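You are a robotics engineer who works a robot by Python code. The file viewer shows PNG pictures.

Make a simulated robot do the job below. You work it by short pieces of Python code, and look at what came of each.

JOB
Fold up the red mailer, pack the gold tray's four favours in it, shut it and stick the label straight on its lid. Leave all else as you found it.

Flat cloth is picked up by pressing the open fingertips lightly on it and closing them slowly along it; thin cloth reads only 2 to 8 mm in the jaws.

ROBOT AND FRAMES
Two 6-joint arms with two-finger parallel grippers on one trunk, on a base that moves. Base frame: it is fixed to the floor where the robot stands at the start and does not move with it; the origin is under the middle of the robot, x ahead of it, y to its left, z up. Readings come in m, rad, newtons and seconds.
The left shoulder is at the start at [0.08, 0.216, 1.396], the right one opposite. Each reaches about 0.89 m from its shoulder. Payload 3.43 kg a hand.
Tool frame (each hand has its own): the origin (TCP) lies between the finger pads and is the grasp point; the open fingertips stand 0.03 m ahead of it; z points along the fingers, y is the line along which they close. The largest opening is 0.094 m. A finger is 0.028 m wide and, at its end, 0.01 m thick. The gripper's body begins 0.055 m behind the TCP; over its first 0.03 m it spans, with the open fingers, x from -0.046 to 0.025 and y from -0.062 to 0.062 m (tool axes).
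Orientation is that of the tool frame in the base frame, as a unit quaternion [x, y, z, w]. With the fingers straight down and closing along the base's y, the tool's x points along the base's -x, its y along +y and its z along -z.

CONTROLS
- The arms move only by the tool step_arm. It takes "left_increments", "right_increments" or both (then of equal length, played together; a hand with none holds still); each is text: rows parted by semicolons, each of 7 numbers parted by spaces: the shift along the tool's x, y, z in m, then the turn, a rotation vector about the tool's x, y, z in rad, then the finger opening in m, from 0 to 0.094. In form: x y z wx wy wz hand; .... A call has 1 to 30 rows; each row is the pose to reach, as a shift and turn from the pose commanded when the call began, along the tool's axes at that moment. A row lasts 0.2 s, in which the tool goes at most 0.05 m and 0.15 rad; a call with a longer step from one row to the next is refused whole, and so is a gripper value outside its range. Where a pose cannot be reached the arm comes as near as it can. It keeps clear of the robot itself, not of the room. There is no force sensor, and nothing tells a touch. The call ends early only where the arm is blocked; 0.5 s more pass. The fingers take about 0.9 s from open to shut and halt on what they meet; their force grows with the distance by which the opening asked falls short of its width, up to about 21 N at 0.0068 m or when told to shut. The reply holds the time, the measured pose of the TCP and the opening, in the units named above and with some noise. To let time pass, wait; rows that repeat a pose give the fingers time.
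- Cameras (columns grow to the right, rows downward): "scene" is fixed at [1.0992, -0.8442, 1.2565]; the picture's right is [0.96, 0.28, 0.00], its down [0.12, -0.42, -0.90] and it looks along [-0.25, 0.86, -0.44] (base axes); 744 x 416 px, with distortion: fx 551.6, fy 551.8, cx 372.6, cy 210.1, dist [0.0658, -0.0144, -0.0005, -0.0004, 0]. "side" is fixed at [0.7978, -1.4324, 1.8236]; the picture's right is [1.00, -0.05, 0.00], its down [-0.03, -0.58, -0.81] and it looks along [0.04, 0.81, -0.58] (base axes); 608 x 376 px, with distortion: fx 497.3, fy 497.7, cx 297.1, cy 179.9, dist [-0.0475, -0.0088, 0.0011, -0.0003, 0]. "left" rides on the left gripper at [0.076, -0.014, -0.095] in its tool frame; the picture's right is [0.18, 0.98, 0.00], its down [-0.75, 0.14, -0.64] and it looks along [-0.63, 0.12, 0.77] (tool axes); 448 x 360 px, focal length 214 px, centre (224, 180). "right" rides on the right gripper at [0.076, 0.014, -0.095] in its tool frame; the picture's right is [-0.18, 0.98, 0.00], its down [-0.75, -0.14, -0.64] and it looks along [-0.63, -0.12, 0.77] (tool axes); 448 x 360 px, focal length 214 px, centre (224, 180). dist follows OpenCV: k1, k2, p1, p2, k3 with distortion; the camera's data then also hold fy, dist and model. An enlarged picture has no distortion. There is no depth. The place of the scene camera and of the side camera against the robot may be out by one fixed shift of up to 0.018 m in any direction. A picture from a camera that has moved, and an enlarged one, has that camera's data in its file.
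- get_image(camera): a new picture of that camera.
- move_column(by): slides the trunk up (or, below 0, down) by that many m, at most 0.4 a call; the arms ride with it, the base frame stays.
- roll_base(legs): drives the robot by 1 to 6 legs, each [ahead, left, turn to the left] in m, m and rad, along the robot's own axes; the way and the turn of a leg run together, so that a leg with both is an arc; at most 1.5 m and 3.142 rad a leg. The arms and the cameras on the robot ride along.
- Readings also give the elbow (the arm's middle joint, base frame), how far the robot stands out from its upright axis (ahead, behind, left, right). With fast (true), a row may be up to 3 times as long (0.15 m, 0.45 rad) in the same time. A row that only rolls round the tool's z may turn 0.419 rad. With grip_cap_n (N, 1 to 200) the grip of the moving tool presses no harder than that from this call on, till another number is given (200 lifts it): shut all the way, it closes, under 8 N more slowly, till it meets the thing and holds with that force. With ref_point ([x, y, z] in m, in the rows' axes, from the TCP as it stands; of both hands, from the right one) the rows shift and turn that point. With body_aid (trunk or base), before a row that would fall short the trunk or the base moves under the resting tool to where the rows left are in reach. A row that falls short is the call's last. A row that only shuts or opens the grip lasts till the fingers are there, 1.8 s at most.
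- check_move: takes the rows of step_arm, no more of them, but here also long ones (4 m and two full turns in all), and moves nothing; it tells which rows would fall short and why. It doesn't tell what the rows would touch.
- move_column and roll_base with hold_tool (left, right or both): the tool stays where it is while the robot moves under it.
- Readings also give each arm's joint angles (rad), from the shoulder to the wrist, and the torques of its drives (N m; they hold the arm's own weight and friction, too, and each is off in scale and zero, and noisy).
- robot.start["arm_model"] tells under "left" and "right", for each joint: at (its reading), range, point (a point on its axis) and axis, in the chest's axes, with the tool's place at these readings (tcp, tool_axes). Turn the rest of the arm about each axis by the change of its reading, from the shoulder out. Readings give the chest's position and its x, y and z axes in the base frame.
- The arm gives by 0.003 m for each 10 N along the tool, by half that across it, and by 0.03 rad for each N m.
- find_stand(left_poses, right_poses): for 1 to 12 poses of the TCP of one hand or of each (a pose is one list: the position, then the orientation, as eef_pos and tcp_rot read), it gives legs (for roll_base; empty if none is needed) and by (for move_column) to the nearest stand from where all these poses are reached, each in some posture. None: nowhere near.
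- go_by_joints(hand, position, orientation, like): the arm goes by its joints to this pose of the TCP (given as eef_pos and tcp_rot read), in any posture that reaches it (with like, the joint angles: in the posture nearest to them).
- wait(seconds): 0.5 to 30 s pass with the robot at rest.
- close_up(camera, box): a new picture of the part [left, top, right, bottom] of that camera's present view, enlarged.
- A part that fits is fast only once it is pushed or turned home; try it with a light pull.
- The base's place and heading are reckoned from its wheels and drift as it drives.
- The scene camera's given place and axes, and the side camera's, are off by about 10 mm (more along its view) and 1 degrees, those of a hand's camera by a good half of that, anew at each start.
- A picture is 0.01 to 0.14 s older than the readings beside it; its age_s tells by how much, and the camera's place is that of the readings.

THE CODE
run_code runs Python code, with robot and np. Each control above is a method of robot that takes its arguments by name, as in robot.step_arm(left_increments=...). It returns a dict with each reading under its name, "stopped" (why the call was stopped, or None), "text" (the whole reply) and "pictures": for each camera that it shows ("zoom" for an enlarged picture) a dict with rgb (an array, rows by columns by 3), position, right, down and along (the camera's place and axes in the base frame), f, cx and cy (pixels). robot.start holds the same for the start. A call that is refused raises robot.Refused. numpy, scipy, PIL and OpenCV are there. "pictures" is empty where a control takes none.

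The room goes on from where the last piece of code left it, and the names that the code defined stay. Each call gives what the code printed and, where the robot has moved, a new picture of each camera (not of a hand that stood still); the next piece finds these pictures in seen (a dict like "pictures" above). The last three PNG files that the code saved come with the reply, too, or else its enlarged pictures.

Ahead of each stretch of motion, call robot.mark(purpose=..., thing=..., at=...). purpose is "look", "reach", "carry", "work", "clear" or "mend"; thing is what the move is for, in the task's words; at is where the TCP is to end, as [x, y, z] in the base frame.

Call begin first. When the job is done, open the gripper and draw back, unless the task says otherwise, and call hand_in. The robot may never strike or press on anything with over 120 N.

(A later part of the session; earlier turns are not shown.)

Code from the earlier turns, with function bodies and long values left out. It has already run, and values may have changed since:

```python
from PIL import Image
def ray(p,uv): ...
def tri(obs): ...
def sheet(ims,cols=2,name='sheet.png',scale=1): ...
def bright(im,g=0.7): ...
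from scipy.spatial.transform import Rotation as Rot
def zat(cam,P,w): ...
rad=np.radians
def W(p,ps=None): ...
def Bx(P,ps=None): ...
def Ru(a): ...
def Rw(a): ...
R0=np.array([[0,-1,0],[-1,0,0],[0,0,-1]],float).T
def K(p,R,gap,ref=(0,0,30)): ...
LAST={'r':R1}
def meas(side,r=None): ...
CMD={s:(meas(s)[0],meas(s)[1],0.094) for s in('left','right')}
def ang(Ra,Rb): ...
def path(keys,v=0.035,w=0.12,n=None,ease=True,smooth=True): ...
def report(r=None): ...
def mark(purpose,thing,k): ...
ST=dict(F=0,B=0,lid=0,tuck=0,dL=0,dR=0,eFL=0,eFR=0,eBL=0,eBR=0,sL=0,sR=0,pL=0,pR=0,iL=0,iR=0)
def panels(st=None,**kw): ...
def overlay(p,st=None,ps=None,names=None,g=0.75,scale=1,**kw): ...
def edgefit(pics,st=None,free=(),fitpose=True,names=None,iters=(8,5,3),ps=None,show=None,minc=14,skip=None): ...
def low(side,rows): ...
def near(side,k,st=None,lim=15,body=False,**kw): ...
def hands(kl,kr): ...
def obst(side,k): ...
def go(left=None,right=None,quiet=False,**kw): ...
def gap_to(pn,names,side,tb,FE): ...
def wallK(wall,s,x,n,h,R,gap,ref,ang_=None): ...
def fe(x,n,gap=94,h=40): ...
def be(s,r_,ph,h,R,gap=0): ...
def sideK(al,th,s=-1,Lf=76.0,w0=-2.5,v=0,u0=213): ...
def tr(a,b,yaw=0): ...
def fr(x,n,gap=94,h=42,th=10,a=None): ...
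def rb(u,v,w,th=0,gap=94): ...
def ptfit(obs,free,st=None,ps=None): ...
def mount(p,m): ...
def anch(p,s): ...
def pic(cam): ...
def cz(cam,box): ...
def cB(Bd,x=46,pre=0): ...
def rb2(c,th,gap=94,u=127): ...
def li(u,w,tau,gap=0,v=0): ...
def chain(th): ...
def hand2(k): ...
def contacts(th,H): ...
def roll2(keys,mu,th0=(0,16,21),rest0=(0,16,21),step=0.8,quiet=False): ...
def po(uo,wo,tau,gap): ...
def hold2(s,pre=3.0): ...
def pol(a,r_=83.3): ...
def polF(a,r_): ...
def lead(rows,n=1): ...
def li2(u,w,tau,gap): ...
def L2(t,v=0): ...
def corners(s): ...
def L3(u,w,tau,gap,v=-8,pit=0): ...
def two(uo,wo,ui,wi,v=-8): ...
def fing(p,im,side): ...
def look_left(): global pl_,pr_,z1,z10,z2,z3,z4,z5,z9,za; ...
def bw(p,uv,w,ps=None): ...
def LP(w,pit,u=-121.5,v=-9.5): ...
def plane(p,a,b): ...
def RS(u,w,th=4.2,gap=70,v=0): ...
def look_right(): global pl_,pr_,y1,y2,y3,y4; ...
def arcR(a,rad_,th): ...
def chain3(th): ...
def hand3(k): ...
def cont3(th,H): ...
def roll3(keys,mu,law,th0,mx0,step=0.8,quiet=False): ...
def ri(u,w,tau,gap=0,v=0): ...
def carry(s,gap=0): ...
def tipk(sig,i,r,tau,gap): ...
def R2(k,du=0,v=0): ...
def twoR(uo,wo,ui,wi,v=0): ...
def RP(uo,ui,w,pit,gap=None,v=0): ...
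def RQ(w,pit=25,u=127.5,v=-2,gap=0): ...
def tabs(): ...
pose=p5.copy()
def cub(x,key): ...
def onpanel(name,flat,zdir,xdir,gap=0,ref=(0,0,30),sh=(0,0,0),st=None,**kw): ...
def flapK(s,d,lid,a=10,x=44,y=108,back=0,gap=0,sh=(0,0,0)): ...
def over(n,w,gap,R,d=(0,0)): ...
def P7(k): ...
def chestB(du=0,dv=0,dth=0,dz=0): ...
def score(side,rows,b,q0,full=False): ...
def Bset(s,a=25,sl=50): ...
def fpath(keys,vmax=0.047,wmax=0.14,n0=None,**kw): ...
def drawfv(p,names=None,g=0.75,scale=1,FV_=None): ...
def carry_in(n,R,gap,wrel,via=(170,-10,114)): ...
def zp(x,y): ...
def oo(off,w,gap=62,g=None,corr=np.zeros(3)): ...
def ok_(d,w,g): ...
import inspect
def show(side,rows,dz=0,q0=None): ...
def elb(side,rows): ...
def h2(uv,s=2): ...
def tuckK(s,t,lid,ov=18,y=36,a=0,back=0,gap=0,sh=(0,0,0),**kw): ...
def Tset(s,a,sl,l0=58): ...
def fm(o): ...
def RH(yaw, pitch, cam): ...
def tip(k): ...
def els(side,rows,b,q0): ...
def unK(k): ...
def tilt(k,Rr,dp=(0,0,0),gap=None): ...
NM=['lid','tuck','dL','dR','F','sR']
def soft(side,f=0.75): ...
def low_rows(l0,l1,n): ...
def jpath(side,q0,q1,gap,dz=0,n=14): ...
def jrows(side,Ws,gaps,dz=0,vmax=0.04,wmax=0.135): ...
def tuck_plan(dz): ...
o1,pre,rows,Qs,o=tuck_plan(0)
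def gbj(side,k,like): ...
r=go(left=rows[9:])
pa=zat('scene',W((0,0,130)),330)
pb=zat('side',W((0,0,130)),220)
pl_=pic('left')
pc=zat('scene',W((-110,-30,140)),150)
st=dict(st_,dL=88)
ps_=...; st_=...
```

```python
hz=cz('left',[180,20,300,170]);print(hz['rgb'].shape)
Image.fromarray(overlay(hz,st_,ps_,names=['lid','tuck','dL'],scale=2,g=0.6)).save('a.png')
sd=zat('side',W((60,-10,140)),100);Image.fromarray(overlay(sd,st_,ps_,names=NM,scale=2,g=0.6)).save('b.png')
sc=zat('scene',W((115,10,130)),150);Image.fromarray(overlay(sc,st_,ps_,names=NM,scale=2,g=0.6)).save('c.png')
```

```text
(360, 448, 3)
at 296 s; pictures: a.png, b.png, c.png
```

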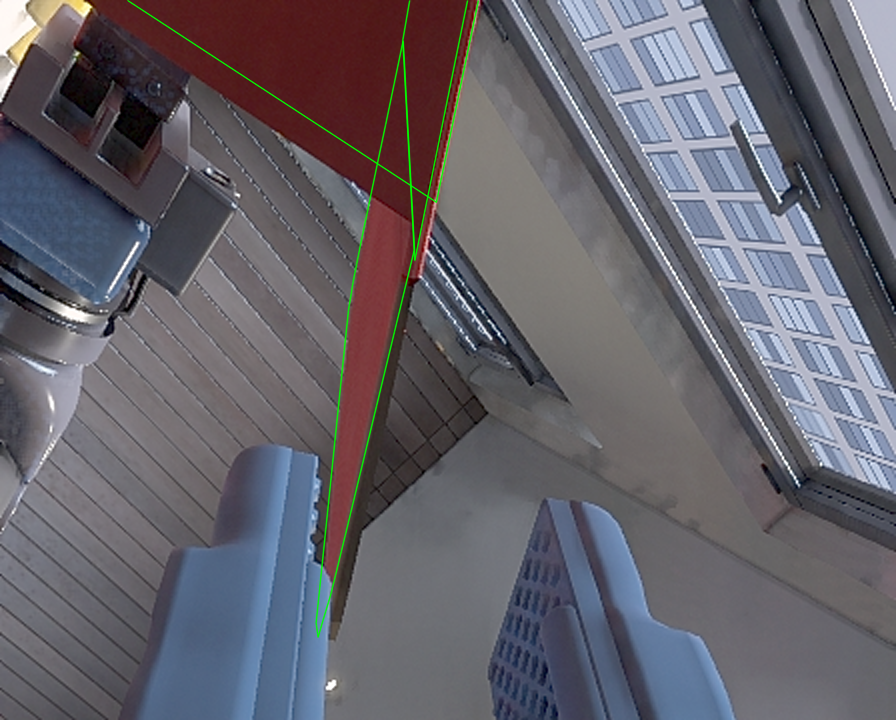

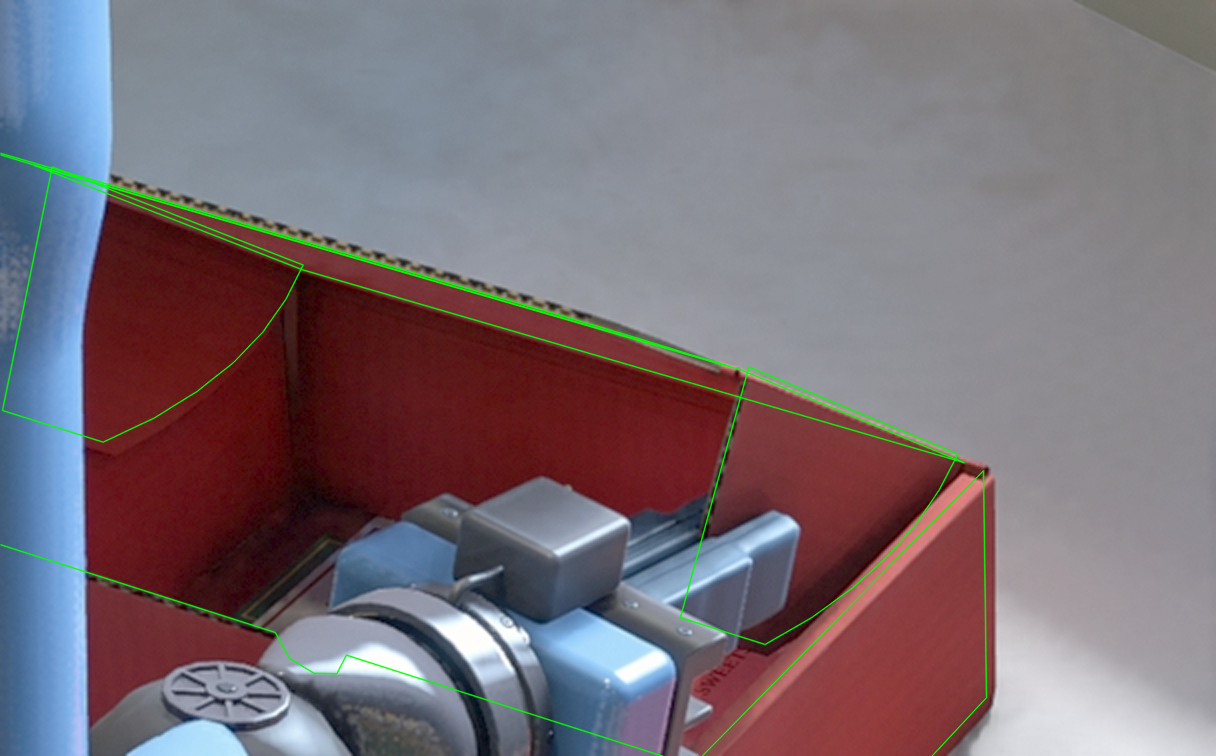

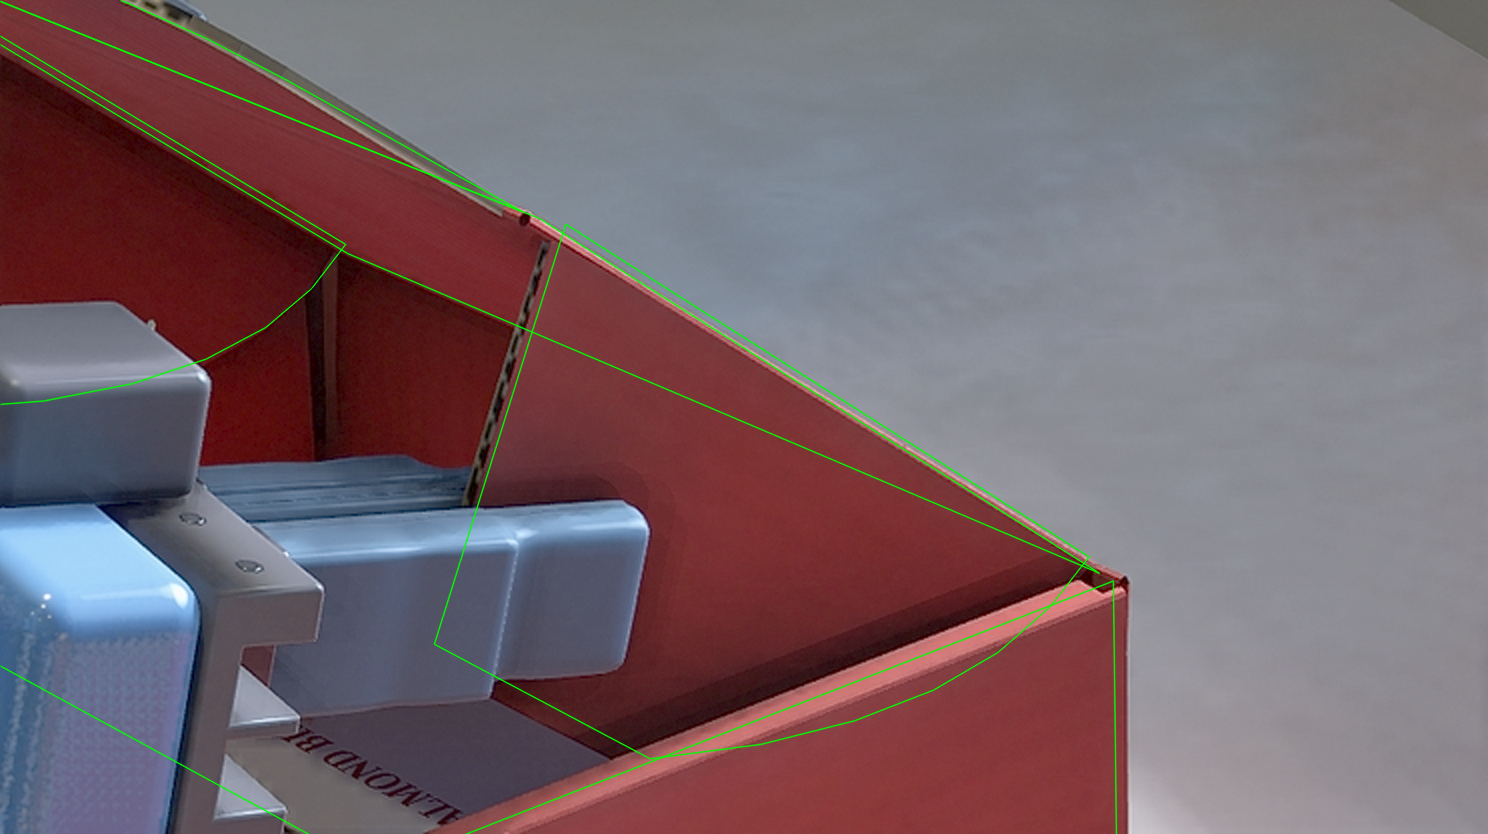

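```python
def T2(p,u,q,v):
    o=tri([p,q],[h2(u),h2(v)]) if 'ps' not in inspect.signature(tri).parameters and len(inspect.signature(tri).parameters)==2 else None
    return o
def tri2(obs):
    A=np.zeros((3,3));b=np.zeros(3);L=[]
    for p,uv in obs:
        d=np.array(ray(p,uv)).reshape(3);d/=np.linalg.norm(d);M=np.eye(3)-np.outer(d,d);A+=M;b+=M@p['position'];L.append((M,p['position']))
    X=np.linalg.solve(A,b);return X,[round(np.linalg.norm(M@(X-o))*1000,1) for M,o in L]
for nm,obs in(('crease L',[(hz,h2((411,279))),(pc,h2((655,231)))]),('crease R',[(sc,h2((524,219))),(sd,h2((738,374)))]),('hinge R',[(sc,h2((1124,581))),(sd,h2((986,469)))]),('flapL root',[(hz,h2((412,222))),(pc,h2((681,252)))])):
    X,e=tri2(obs);print(nm,Bx(X,ps_).round(1),e)
Pn=panels(st_)
print((Pn['lid'][0]@[-117.2,321.9,-1.5]+Pn['lid'][1]).round(1),(Pn['lid'][0]@[117.2,162.6,-1.5]+Pn['lid'][1]).round(1),st_)
```

```text
crease L [-118.5  -36.7  179.1] [np.float64(1.1), np.float64(1.1)]
crease R [118.7 -38.9 180.2] [np.float64(0.0), np.float64(0.0)]
hinge R [125.6  86.4  78.9] [np.float64(0.2), np.float64(0.2)]
flapL root [-116.9  -32.6  174.3] [np.float64(0.9), np.float64(0.9)]
[-117.2  -33.9  180. ] [117.2  89.   78.7] {'F': 89, 'B': np.float64(85.05173367908208), 'lid': np.float64(55.4507656002271), 'tuck': np.float64(2.427628814931518), 'dL': np.float64(83.43896733299499), 'dR': 98, 'eFL': 90, 'eFR': 90, 'eBL': 90, 'eBR': 90, 'sL': 90, 'sR': 90, 'pL': 90, 'pR': 90, 'iL': 90, 'iR': 90}
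at 296 s; pictures: none, as the robot has not moved
```

```python
pose[:]=ps_;pose[3]-=np.radians(0.4);ST.update(B=87,lid=54,tuck=1.5,dL=88)
for nm,obs in(('crease L',[(hz,h2((411,279))),(pc,h2((655,231)))]),('crease R',[(sc,h2((524,219))),(sd,h2((738,374)))])): print(Bx(tri2(obs)[0]).round(1))
LL=160;YT=42;UT=-96.5
def tk(e,t,Hv=86.4,gap=0,back=0,dn=0,y=None,Hw=78.9):
    y=YT if y is None else y
    C=np.array([0,Hv-LL*np.cos(rad(e)),Hw+LL*np.sin(rad(e))]);a=rad(e-t);d=np.array([0,-np.cos(a),np.sin(a)]);nout=np.array([0,np.sin(a),np.cos(a)])
    z=np.array([1.,0,0]);x=-d
    return K(C+d*y+nout*dn+[UT-back,0,0],np.stack([x,np.cross(z,x),z],1),gap)
def stof(e,t,Hv=86.4):
    B=87-(Hv-86.4)*0.71;return dict(B=B,lid=180-e-B,tuck=t,dL=88,dR=88)
E0=39.0
print(tip(tk(E0,1.5)),tip(tuckK(-1,1.5,54,ov=16,y=42)),np.degrees(ang(tk(E0,1.5)[1],tuckK(-1,1.5,54)[1])))
for e,t,Hv in((39,50,88),(39,99,89.5),(30,99,89.5),(24,99,89.5),(23,97,89.5)):
    k=tk(e,t,Hv,gap=3);print(e,t,tip(k),near('left',k,lim=12,**stof(e,t,Hv)),low('left',[k]),'tuck tip',(Hv-LL*np.cos(rad(e))-74*np.cos(rad(e-t))).round(1),(78.9+LL*np.sin(rad(e))+74*np.sin(rad(e-t))).round(1))
rl=[tk(E0,1.5,gap=24,back=26),tk(E0,1.5,gap=20,back=9),tk(E0,1.5,gap=18)]
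print([near('left',k,lim=12) for k in rl])
```

```text
[-118.2  -37.5  179.1]
[119.  -38.1 180.2]
[-97. -71. 205.] [-96. -71. 205.] 1.1178484275964976e-14
39 50 [-96. -78. 172.] {'tuck': 0} 112.8 tuck tip -109.0 165.5
39 99 [-97. -56. 143.] {'tuck': 0, 'dL': 1} 92.4 tuck tip -71.8 115.5
30 99 [-96. -64. 120.] {'tuck': 0, 'dL': 1} 68.9 tuck tip -75.6 89.8
24 99 [-97. -68. 103.] {'tuck': 0, 'dL': 1, 'eFL': 11, 'sL': 6, 'pL': 4, 'iL': 6} 53.3 tuck tip -75.8 72.5
23 97 [-97. -69. 101.] {'F': 10, 'tuck': 0, 'dL': 2, 'eFL': 8, 'sL': 3, 'pL': 1, 'iL': 3} 50.8 tuck tip -78.2 70.3
[{}, {'tuck': 8}, {'tuck': 7}]
at 296 s; pictures: none, as the robot has not moved
```

```python
soft('left',0.5)
mark('reach','tuck flap of the mailer',rl[-1])
r=go(left=rl+[tk(E0,1.5,gap=0)],grip_cap_n=200)
hz=cz('left',[160,40,300,160]);Image.fromarray(overlay(hz,names=['lid','tuck','dL'],scale=2,g=0.6)).save('a.png')
pc=zat('scene',W((-110,-50,190)),124);Image.fromarray(overlay(pc,names=['lid','tuck','dL'],scale=2,g=0.6)).save('b.png')
```

```text
left tip [-96.8 -69.6 205.5] meas-cmd [-0.3  1.7  0.2] rot [ 0.  -0.1 -0. ] gap 1.9 tq [-1.23, 8.56, 0.4, 5.29, 1.31, 0.05, -0.24]
right tip [113.1 -21.9 112.3] meas-cmd [-0.6  1.3 -1.8] rot [ 0.  -0.1  0.2] gap 6.7 tq [-0.36, -1.09, 0.81, 5.58, -0.29, 0.27, 0.14]
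t 297.9 chest [0.3923, -0.3481, 1.3455] stopped None {}
at 298 s; pictures: scene, left, side, a.png, b.png
```

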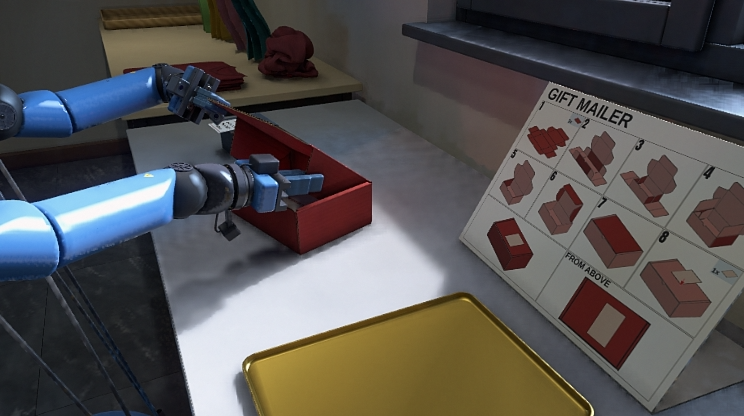

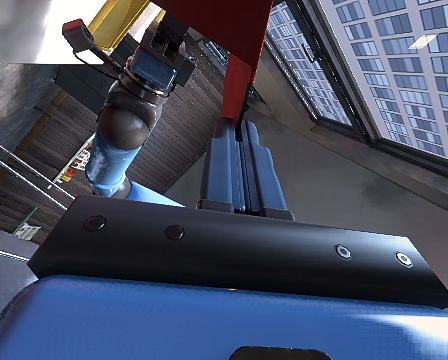

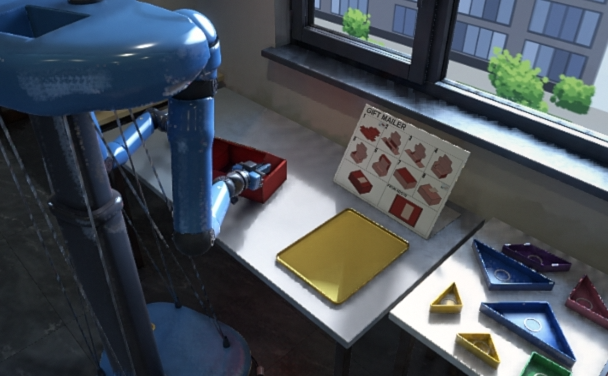

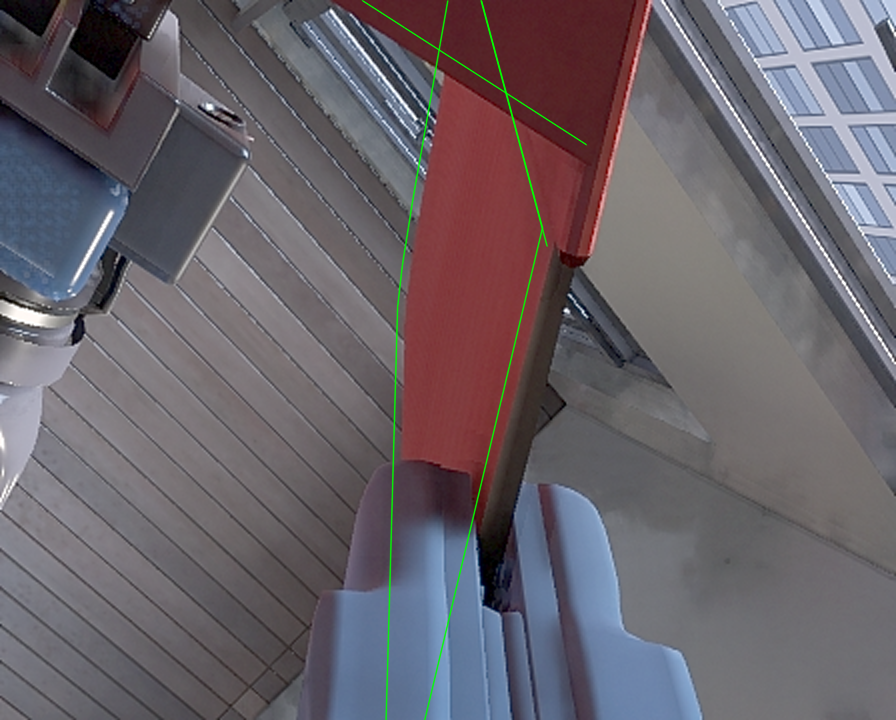

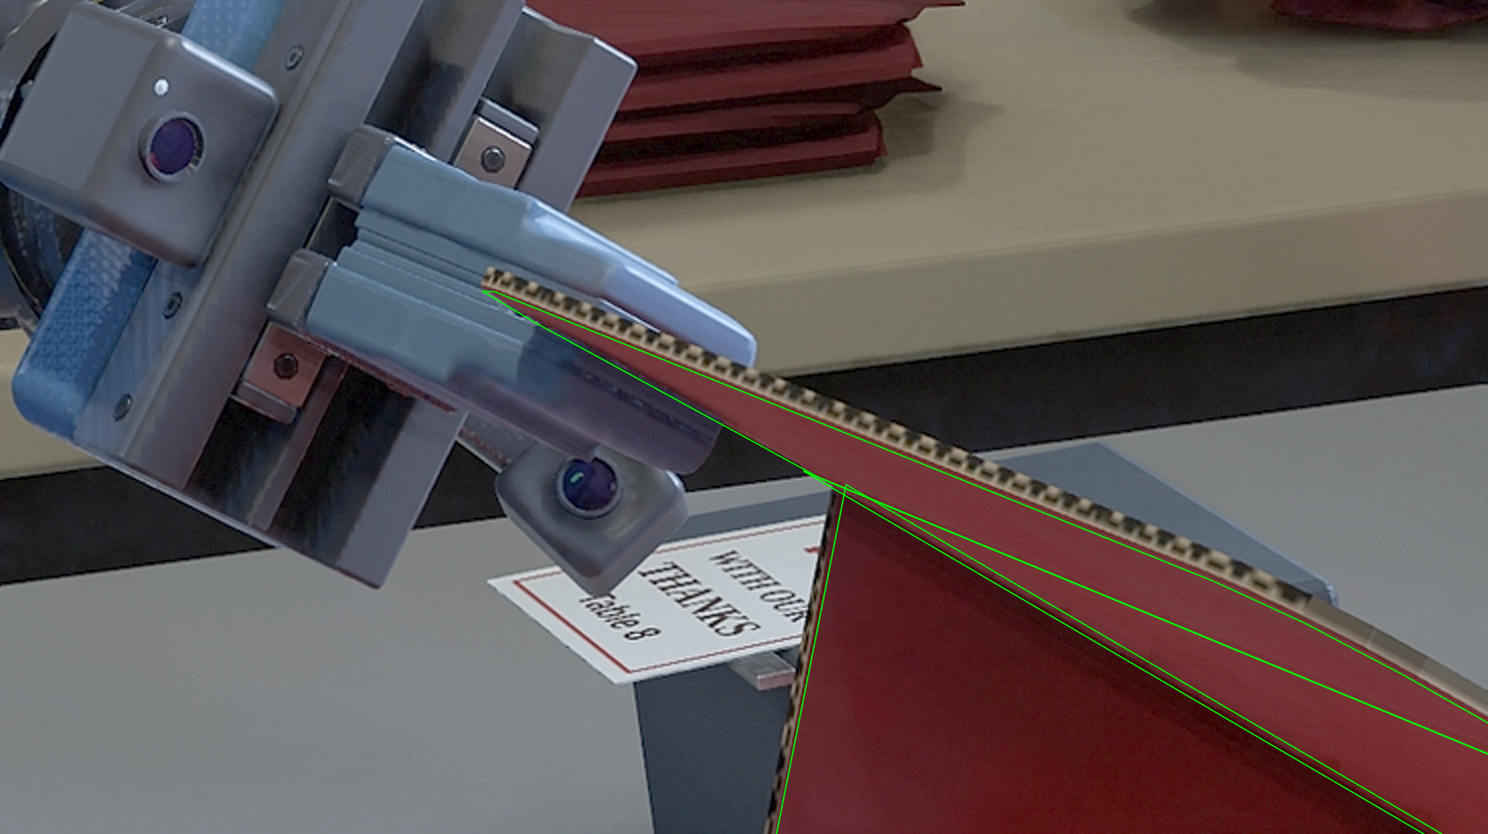

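```python
soft('left',0.6);YT=41.0
cr=CMD['right'];pr,Rr_,_=unK(cr);zr=Rr_[:,2]
o1=K(pr,Rr_,18)
def lidK(e,r=135,h=0,u=25,Hv=89.5,tl=32,gap=0):
    a=rad(e);p=np.array([u,Hv-r*np.cos(a),78.9+r*np.sin(a)])+(1.5+h)*np.array([0,np.sin(a),np.cos(a)])
    return K(p,Ru(tl)@R0,gap,ref=(12,0,29.5))
kr=[o1,K(pr-zr*18,Rr_,20),K(pr-zr*38+[4,0,2],Rw(2)@Rr_,20),K((165,-62,140),Ru(-12)@Rr_,14),K((188,-45,185),Ru(-28)@Rr_,6),K((150,-15,215),Ru(38)@R0,0),lidK(39,h=18,r=125,u=40)]
rr=fpath(kr,vmax=0.032)
nA=4
ts=np.linspace(0,1,15)[1:];ts=0.7*ts+0.3*(3*ts**2-2*ts**3)
seq=[(E0,1.5,86.4)]*nA+[(E0,1.5+(99.5-1.5)*x,86.4+3.6*min(1,x*1.2)) for x in ts]
seq+= [(36,99.5,90),(33,99.5,90),(30.5,99.5,90)]
rl=[tk(*s) for s in seq]
n=max(len(rl),len(rr));print(len(rl),len(rr))
o=show('right',rr);print(fm(score('left',rl,(0,0,0,0),LAST['r']['left_joint angles'])))
for i in range(n):
    s=seq[min(i,len(seq)-1)];k=rr[min(i,len(rr)-1)]
    print(i,np.round(s,0),tip(k),near('right',k,lim=25,**stof(*s)),hands(rl[min(i,len(rl)-1)],k))
```

```text
21 12
right 12 rows maxerr 0.0000 minmargin 0.09 maxdq 0.61 lowest elbow [ 161. -399.  219.] q end [-0.35  0.01  0.    2.19 -0.2  -1.67  0.31]
[113. -45. 119.] [-0.42 -0.56  0.    1.96 -1.44 -0.52  1.65] el 289 wr 265 e 0.0
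[120. -64. 126.] [-0.39 -0.63  0.    2.04 -1.34 -0.48  1.55] el 299 wr 258 e 0.0
[150. -66. 134.] [-0.18 -0.66  0.    2.16 -0.77 -0.4   0.93] el 273 wr 279 e 0.0
[171. -59. 146.] [-0.02 -0.62  0.    2.26 -0.25 -0.55  0.37] el 241 wr 305 e 0.0
[185. -50. 168.] [ 0.07 -0.54  0.    2.37 -0.06 -0.85  0.15] el 217 wr 332 e 0.0
[187. -44. 188.] [ 0.09 -0.43  0.    2.45 -0.03 -1.16  0.09] el 208 wr 352 e 0.0
[170. -30. 208.] [ 0.05 -0.28  0.    2.47 -0.02 -1.44  0.05] el 213 wr 372 e 0.0
[147. -13. 215.] [-0.02 -0.14  0.    2.43 -0.04 -1.63  0.04] el 226 wr 391 e 0.0
[122.  -1. 212.] [-0.1  -0.08  0.    2.38 -0.09 -1.67  0.11] el 232 wr 395 e 0.0
[ 94.   7. 205.] [-0.2  -0.04  0.    2.32 -0.13 -1.69  0.18] el 235 wr 395 e 0.0
[ 65.  12. 193.] [-0.28 -0.01  0.    2.25 -0.17 -1.69  0.25] el 235 wr 395 e 0.0
[ 40.  15. 179.] [-0.35  0.01  0.    2.19 -0.2  -1.67  0.31] el 234 wr 396 e 0.0
{'e': 0.0, 'm': 0.26, 'el': 248.0, 'wr': 503.0, 's6': 1.74, 'dq': 0.16}
0 [39.  2. 86.] [113. -45. 119.] {'dR': 0, 'sR': 23, 'pR': 21, 'iR': 23} 163
1 [39.  2. 86.] [120. -64. 126.] {'dR': 15} 175
2 [39.  2. 86.] [150. -66. 134.] {'dR': 20} 198
3 [39.  2. 86.] [171. -59. 146.] {} 214
4 [39.  7. 87.] [185. -50. 168.] {} 223
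5 [39. 13. 87.] [187. -44. 188.] {} 227
6 [39. 20. 87.] [170. -30. 208.] {} 217
7 [39. 27. 88.] [147. -13. 215.] {} 204
8 [39. 35. 88.] [122.  -1. 212.] {} 184
9 [39. 42. 88.] [ 94.   7. 205.] {} 158
10 [39. 50. 89.] [ 65.  12. 193.] {} 130
11 [39. 59. 89.] [ 40.  15. 179.] {'lid': 17} 105
12 [39. 66. 89.] [ 40.  15. 179.] {'lid': 16} 107
13 [39. 74. 90.] [ 40.  15. 179.] {'lid': 16} 110
14 [39. 81. 90.] [ 40.  15. 179.] {'lid': 16} 112
15 [39. 88. 90.] [ 40.  15. 179.] {'lid': 16} 114
16 [39. 94. 90.] [ 40.  15. 179.] {'lid': 16} 115
17 [ 39. 100.  90.] [ 40.  15. 179.] {'lid': 16} 117
18 [ 36. 100.  90.] [ 40.  15. 179.] {'lid': 22} 122
19 [ 33. 100.  90.] [ 40.  15. 179.] {} 128
20 [ 30. 100.  90.] [ 40.  15. 179.] {} 134
at 298 s; pictures: none, as the robot has not moved
```

```python
mark('clear','right dust flap',rr[2])
go(right=[o1]+rr[:3],grip_cap_n=200)
mark('work','tuck flap of the mailer',rl[-1])
rr2=path([rr[2]]+kr[3:]+[lidK(30.5,h=14,r=132,u=30)],n=len(rl)-3)
assert all(min(list(near('right',k,lim=60,**stof(*s)).values())+[99])>10 for k,s in zip(rr2,seq[3:]))
r=go(left=rl[3:],right=rr2)
ST.update(stof(30.5,99.5,90))
pa=zat('scene',W((0,0,90)),300);pb=zat('side',W((0,0,90)),200);pl_=pic('left')
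ps_,st_=edgefit([pa,pb],ST,free=('lid','B','tuck'),names=['lid','tuck','F','sR','base','B'],iters=(8,5,3))
sheet([overlay(pa,st_,ps_,names=NM),overlay(pb,st_,ps_,names=NM)],2,'s.png',scale=1.3)
hz=cz('left',[130,60,330,220]);Image.fromarray(bright(hz['rgb'],0.6)).resize((1344,1080),Image.BICUBIC).save('a.png')
```

```text
left tip [-96.3 -70.6 205.6] meas-cmd [ 0.4 -0.3  0.2] rot [ 0.1 -0.2  0. ] gap 1.9 tq [-1.53, 8.05, 0.35, 4.9, 0.87, -0.11, -0.26]
right tip [151.  -63.3 132.6] meas-cmd [ 1.3  2.5 -1. ] rot [ 0.  -0.  -0.2] gap 15.7 tq [-0.26, -2.66, 0.94, 6.48, -0.46, 0.74, 0.18]
t 299.9 chest [0.3926, -0.3482, 1.3455] stopped None {}
left tip [-97.  -65.5 120.9] meas-cmd [-0.5 -3.  -0.8] rot [-0.4  0.2 -0. ] gap 2.0 tq [-0.7, 8.86, 0.11, 5.06, 1.26, 0.66, -0.43]
right tip [ 29.5  -4.2 161.7] meas-cmd [-0.3  1.7 -3.5] rot [0.1 0.2 0.3] gap 0.0 tq [0.04, 9.73, 0.97, 5.91, -0.25, 0.61, 0.08]
t 304.6 chest [0.3929, -0.3475, 1.3467] stopped None {}
n [343, 305] med 0.42 shift [-0.   5.2  0. ] yaw 0.27 {'lid': np.float64(66.3), 'B': np.float64(85.0), 'tuck': np.float64(93.3)}
at 305 s; pictures: scene, right, left, side, s.png, a.png
```

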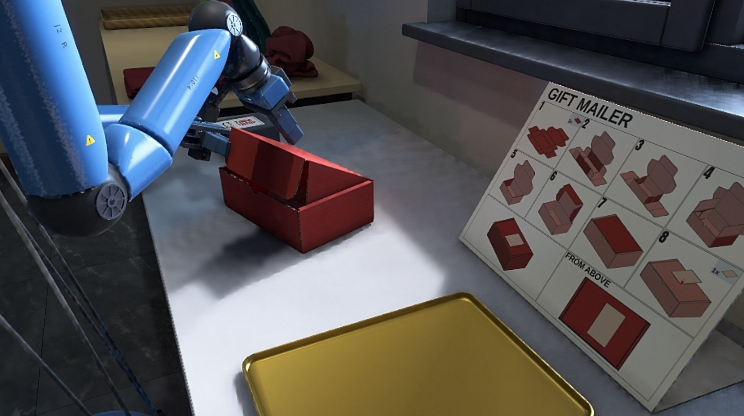

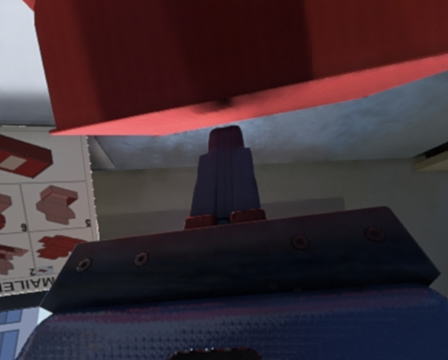

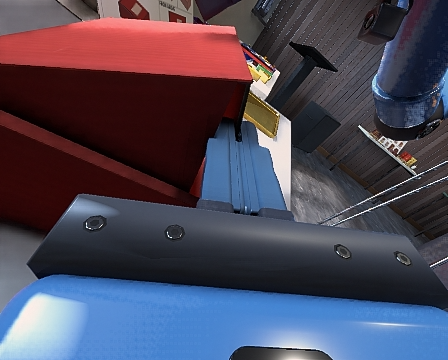

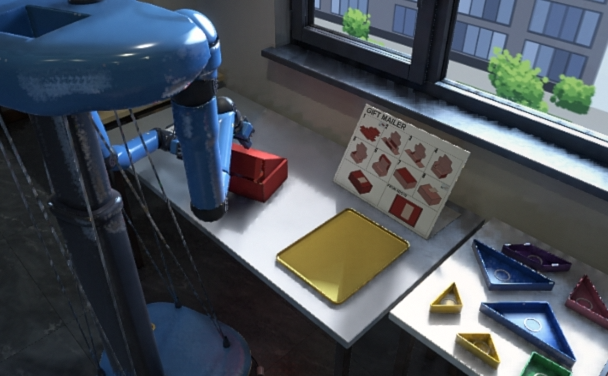

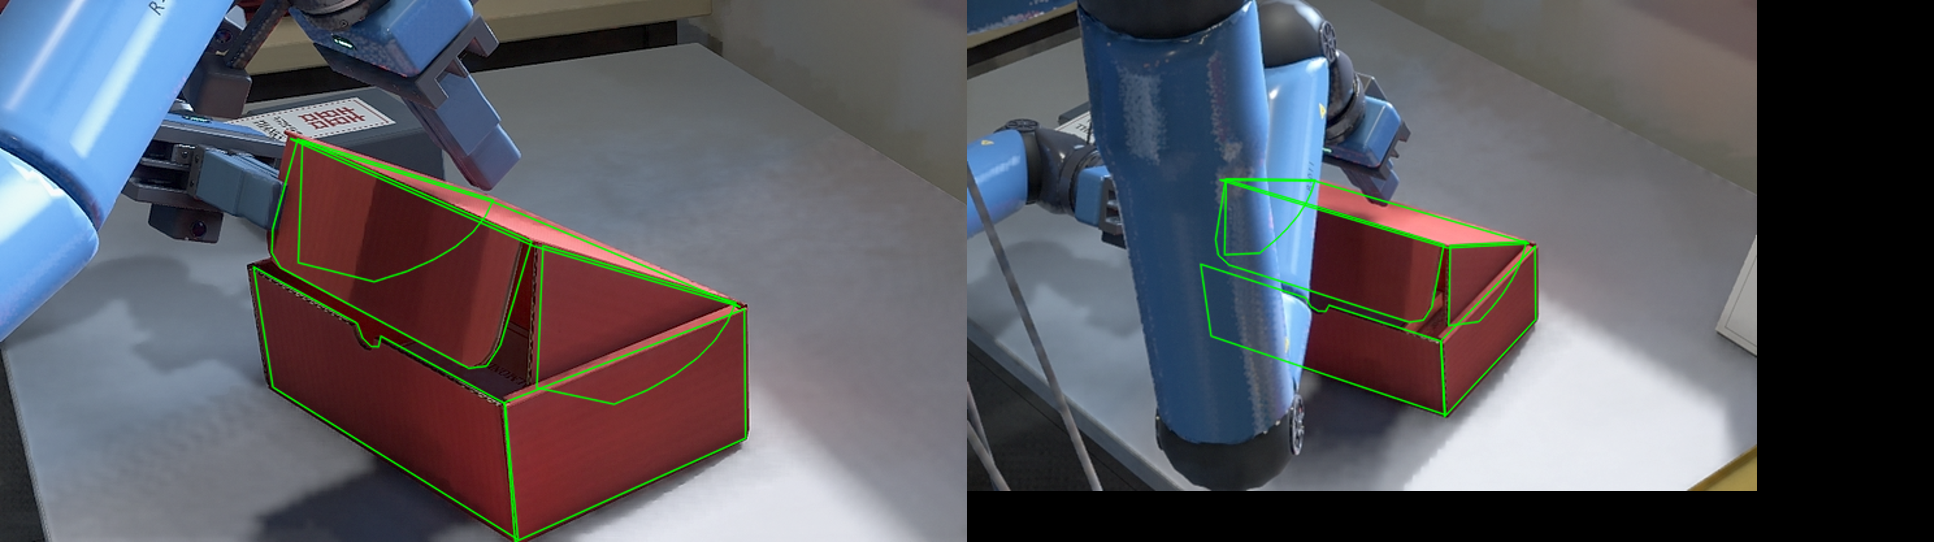

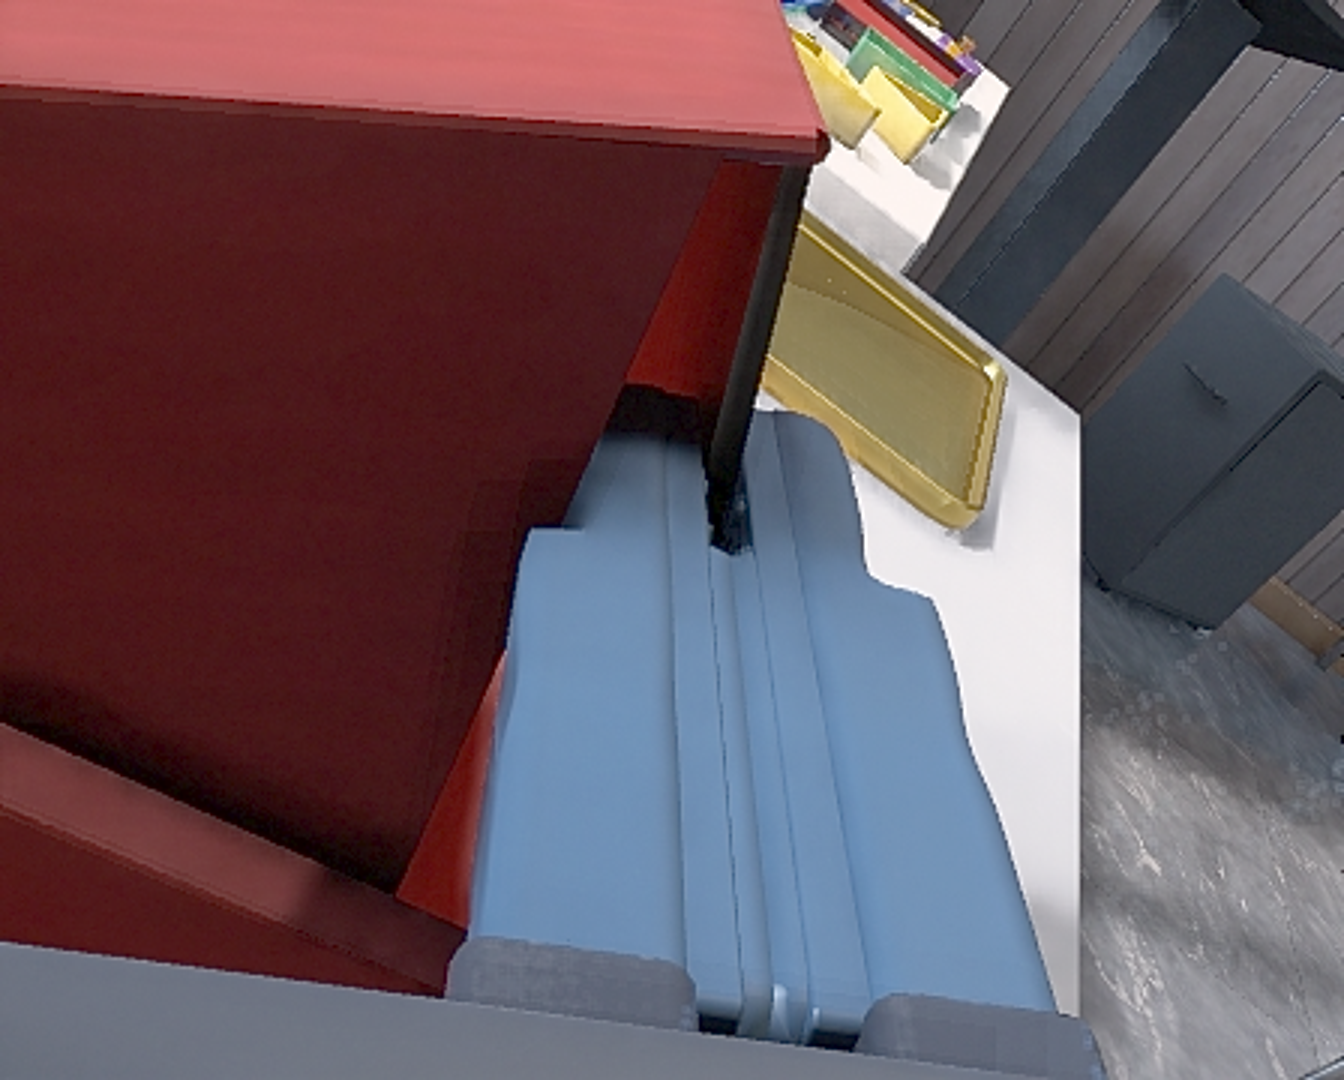

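```python
sc=zat('scene',W((105,-45,105)),124);sd=zat('side',W((105,-25,100)),100)
Image.fromarray(bright(sc['rgb'],0.55)).resize((1488,834),Image.BICUBIC).save('a.png')
Image.fromarray(bright(sd['rgb'],0.55)).resize((1216,756),Image.BICUBIC).save('b.png')
pc=zat('scene',W((-70,-60,105)),124);Image.fromarray(bright(pc['rgb'],0.55)).resize((1488,834),Image.BICUBIC).save('c.png')
print(sc['rgb'].shape,sd['rgb'].shape)
```

```text
(417, 744, 3) (378, 608, 3)
at 305 s; pictures: a.png, b.png, c.png
```

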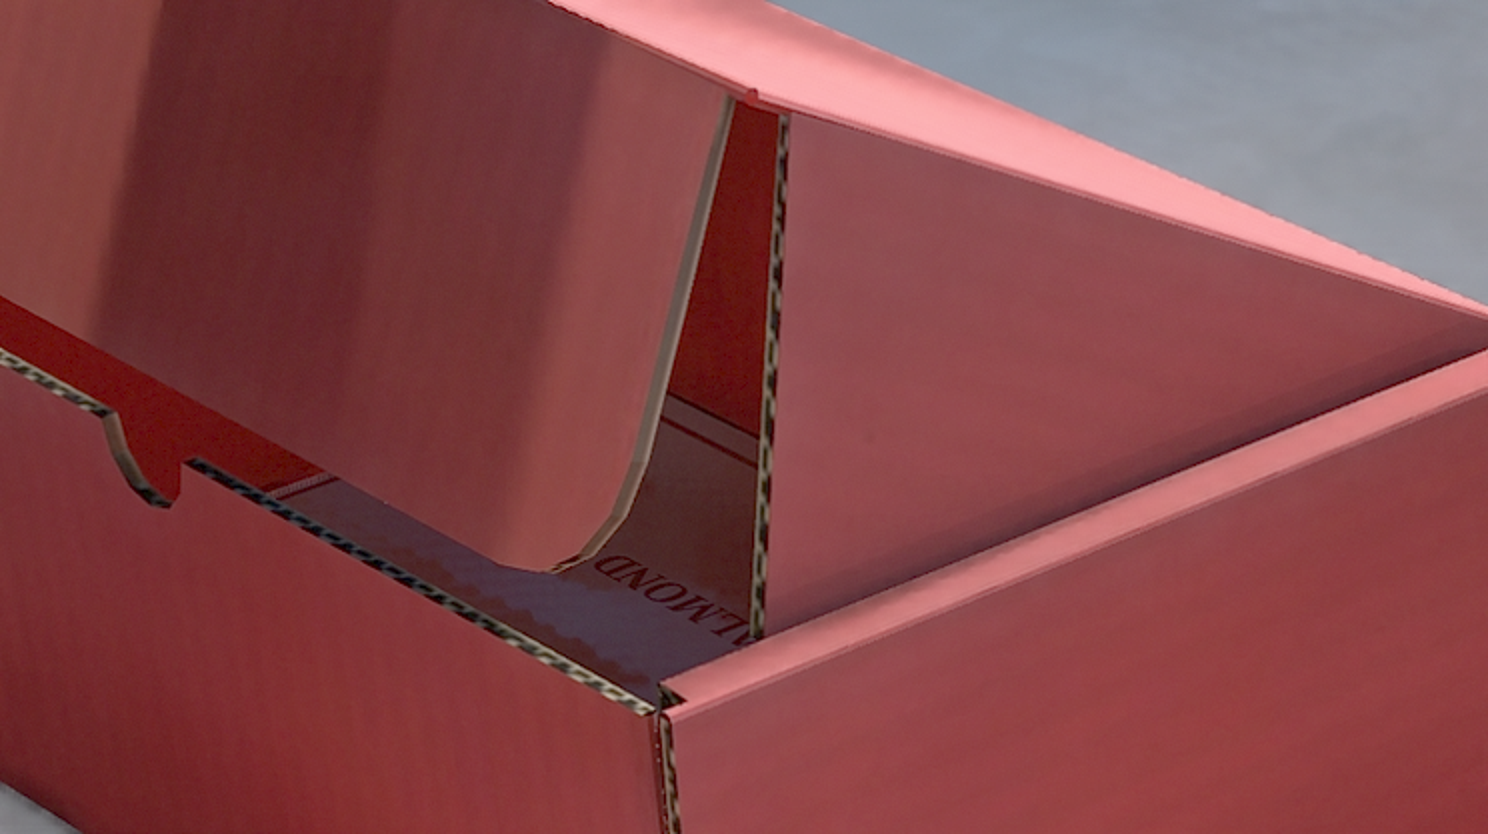

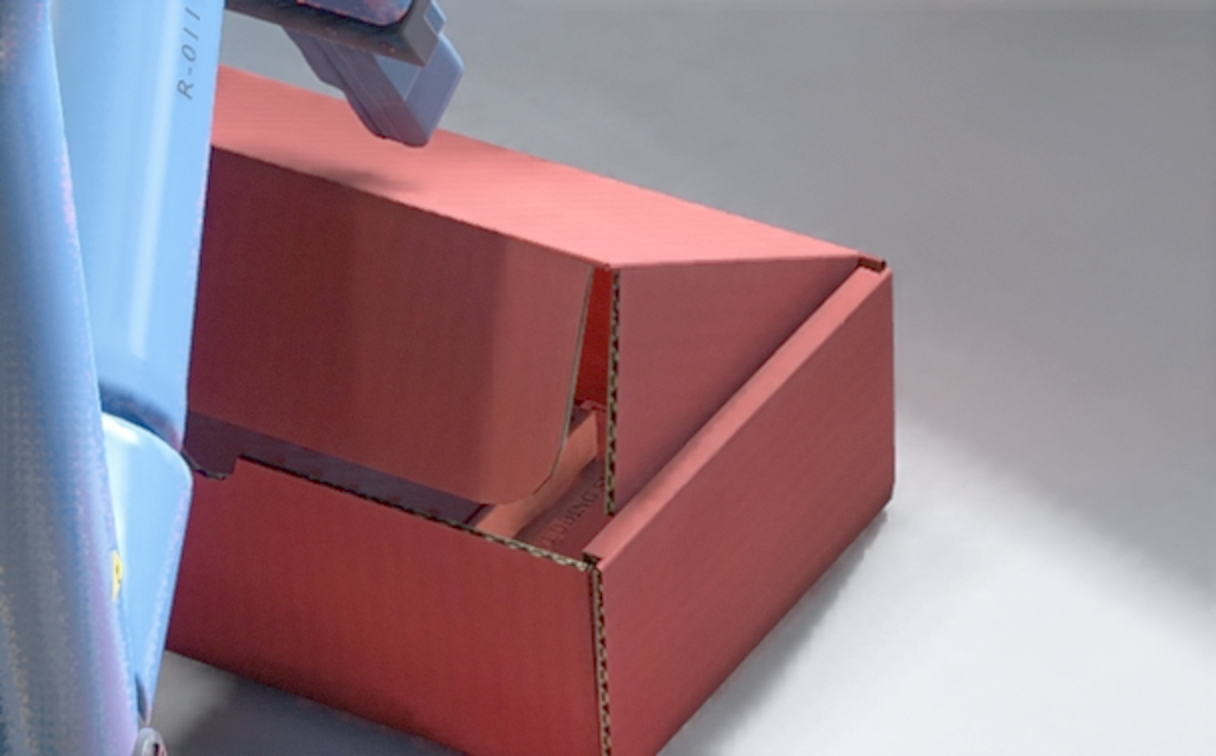

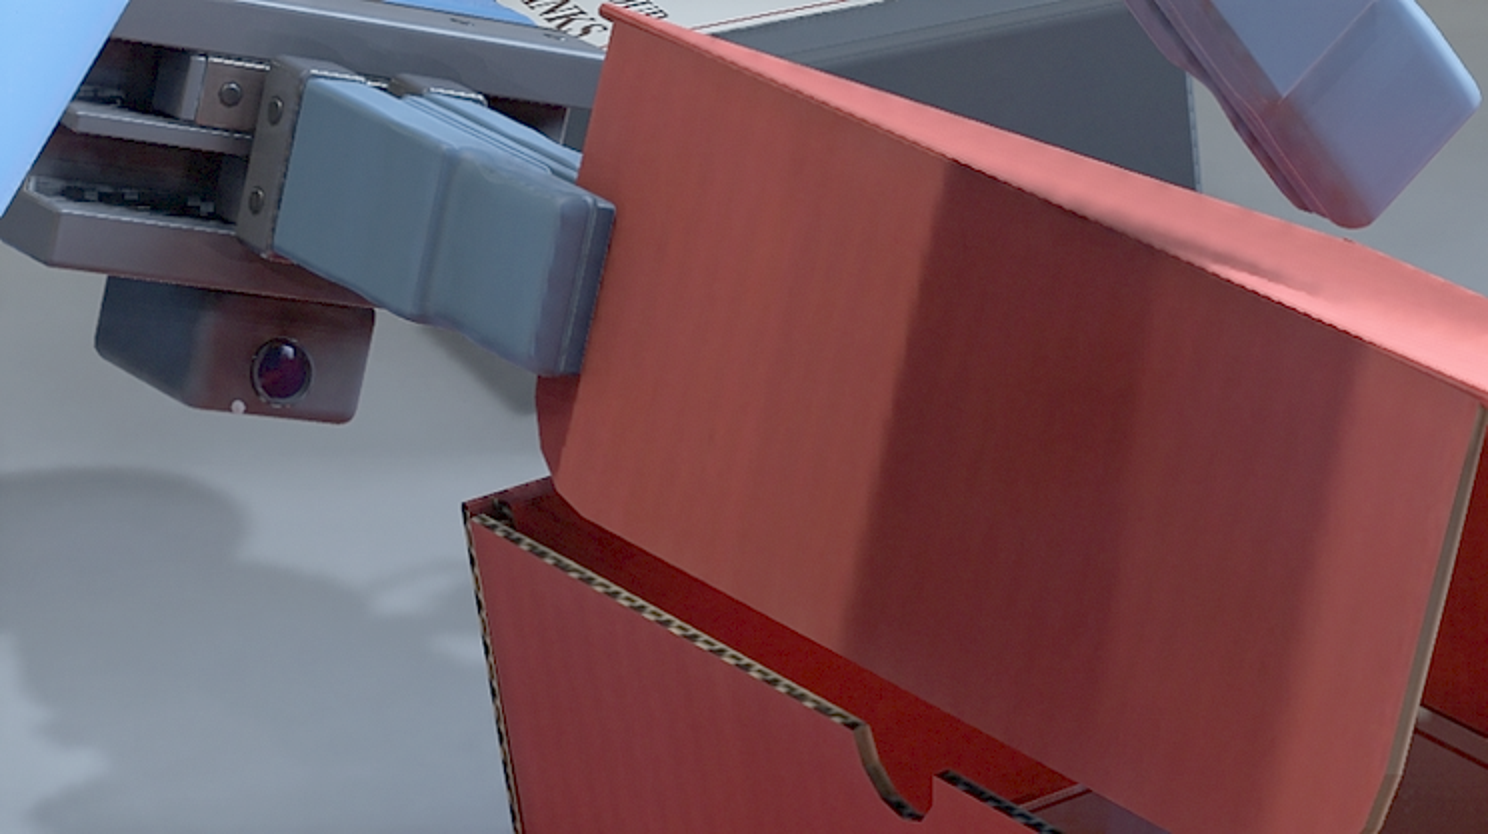

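```python
def onu(p,uv,u,ps=None):
    o=Bx(p['position'],ps).reshape(3);d=Bx(p['position']+ray(p,uv)[0],ps).reshape(3)-o;return (o+d*(u-o[0])/d[0])
X,e=tri2([(sc,h2((752,95))),(sd,h2((603,265)))]);print('crease',Bx(X).round(1),e)
X,e=tri2([(sc,h2((650,711))),(sd,h2((586,566)))]);print('F top',Bx(X).round(1),e)
for nm,p,uv,u in(('crease',sc,(752,95),118.7),('crease',sd,(603,265),118.7),('crease L',pc,(604,9),-118.2),('tuck top',sc,(730,100),113.5),('tuck low',sc,(640,462),113.5),('tuck top',sd,(593,270),113.5),('tuck low',sd,(560,452),113.5),('F top',sc,(650,711),125.7),('F top',sd,(586,566),125.7),('F top L',pc,(478,517),-125.7),('F notch',sc,(192,463),12),('hinge',sd,(882,264),125.7),('flap root',sc,(785,120),118.7),('flap low',sc,(758,630),120)):
    print(nm,onu(p,h2(uv),u).round(1))
# lines through the tip's outer edge and the front wall's inner top edge, in the v-w plane
for p,uv in((sc,(250,428)),(sc,(500,562)),(pc,(620,538)),(sd,(300,445)),(sd,(470,500))):
    o=Bx(p['position']).reshape(3);d=Bx(p['position']+ray(p,h2(uv))[0]).reshape(3)-o
    print('tip at w=92:',(o+d*(92-o[2])/d[2]).round(1),'slope dv/dw',round(d[1]/d[2],2))
print(unK(meas('left'))[0].round(1),np.degrees(np.arctan2(*(-unK(meas('left'))[1][1:,0][::-1]))))
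```

```text
crease [116.3 -48.3 157.7] [np.float64(0.1), np.float64(0.1)]
F top [125.7 -78.6  79.1] [np.float64(0.1), np.float64(0.1)]
crease [118.7 -49.9 158.9]
crease [118.7 -52.1 160.6]
crease L [-118.2  -48.9  157.8]
tuck top [113.5 -49.9 156.7]
tuck low [113.5 -68.9 109.1]
tuck top [113.5 -49.1 155.6]
tuck low [113.5 -70.  108.1]
F top [125.7 -78.7  79. ]
F top [125.7 -78.5  79.2]
F top L [-125.7  -78.6   78.1]
F notch [ 12.  -79.1  78.4]
hinge [125.7  89.5  81.4]
flap root [118.7 -44.8 153.9]
flap low [120.  -56.   81.5]
tip at w=92: [ 33.7 -81.5  92. ] slope dv/dw -1.14
tip at w=92: [ 95.8 -81.3  92. ] slope dv/dw -1.14
tip at w=92: [-71.3 -82.5  92. ] slope dv/dw -1.14
tip at w=92: [ 35.2 -81.9  92. ] slope dv/dw -1.17
tip at w=92: [ 91.1 -82.   92. ] slope dv/dw -1.17
[-97.  -65.5 120.9] -111.44100850948591
at 305 s; pictures: none, as the robot has not moved
```

```python
for nm,uv,u in(('crease',(822,146),-118.2),('tuck edge top',(795,170),-113),('tuck edge low',(725,480),-113),('flap root',(722,162),-120),('flap low',(398,890),-121),('flap mid',(600,440),-120.5),('spine in',(200,805),-121.2),('spine in',(440,915),-121.2)):
    print(nm,onu(hz,h2(uv,3),u).round(1))
print(unK(CMD['left'])[0].round(1),unK(meas('left'))[0].round(1))
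```

```text
crease [-118.2  -49.8  159.9]
tuck edge top [-113.   -50.5  156.7]
tuck edge low [-113.   -60.1  134.1]
flap root [-120.   -44.4  155.9]
flap low [-121.   -55.5   85.3]
flap mid [-120.5  -47.8  134.9]
spine in [-121.2  -35.6   85.4]
spine in [-121.2  -60.4   84.6]
[-96.5 -62.6 121.8] [-97.  -65.5 120.9]
at 305 s; pictures: none, as the robot has not moved
```

```python
rl=[tk(30.2,101.2,89.8),tk(29.7,102.7,89.5),tk(29.2,103.7,89.3)]
r=go(left=rl)
def tuckgap():
    global sc,sd,pc
    sc=zat('scene',W((105,-45,105)),124);sd=zat('side',W((105,-25,100)),100);pc=zat('scene',W((-70,-60,105)),124)
    Image.fromarray(bright(sc['rgb'],0.55)).resize((1488,834),Image.BICUBIC).save('a.png')
    Image.fromarray(bright(pc['rgb'],0.55)).resize((1488,834),Image.BICUBIC).save('b.png')
tuckgap()
hz=cz('left',[130,60,330,220]);Image.fromarray(bright(hz['rgb'],0.6)).resize((1344,1080),Image.BICUBIC).save('c.png')
```

```text
left tip [-98.2 -63.2 118.7] meas-cmd [-1.7 -1.9  1.4] rot [-0.7  0.2  0. ] gap 2.0 tq [-0.77, 10.32, 0.37, 5.15, 1.49, 0.3, -0.57]
right tip [ 29.5  -4.3 161.8] meas-cmd [-0.3  1.5 -3.4] rot [0.1 0.2 0.3] gap 0.0 tq [0.0, 9.12, 1.1, 5.79, -0.25, 0.61, 0.08]
t 305.6 chest [0.3928, -0.3477, 1.3467] stopped None {}
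at 306 s; pictures: scene, left, side, a.png, b.png, c.png
```

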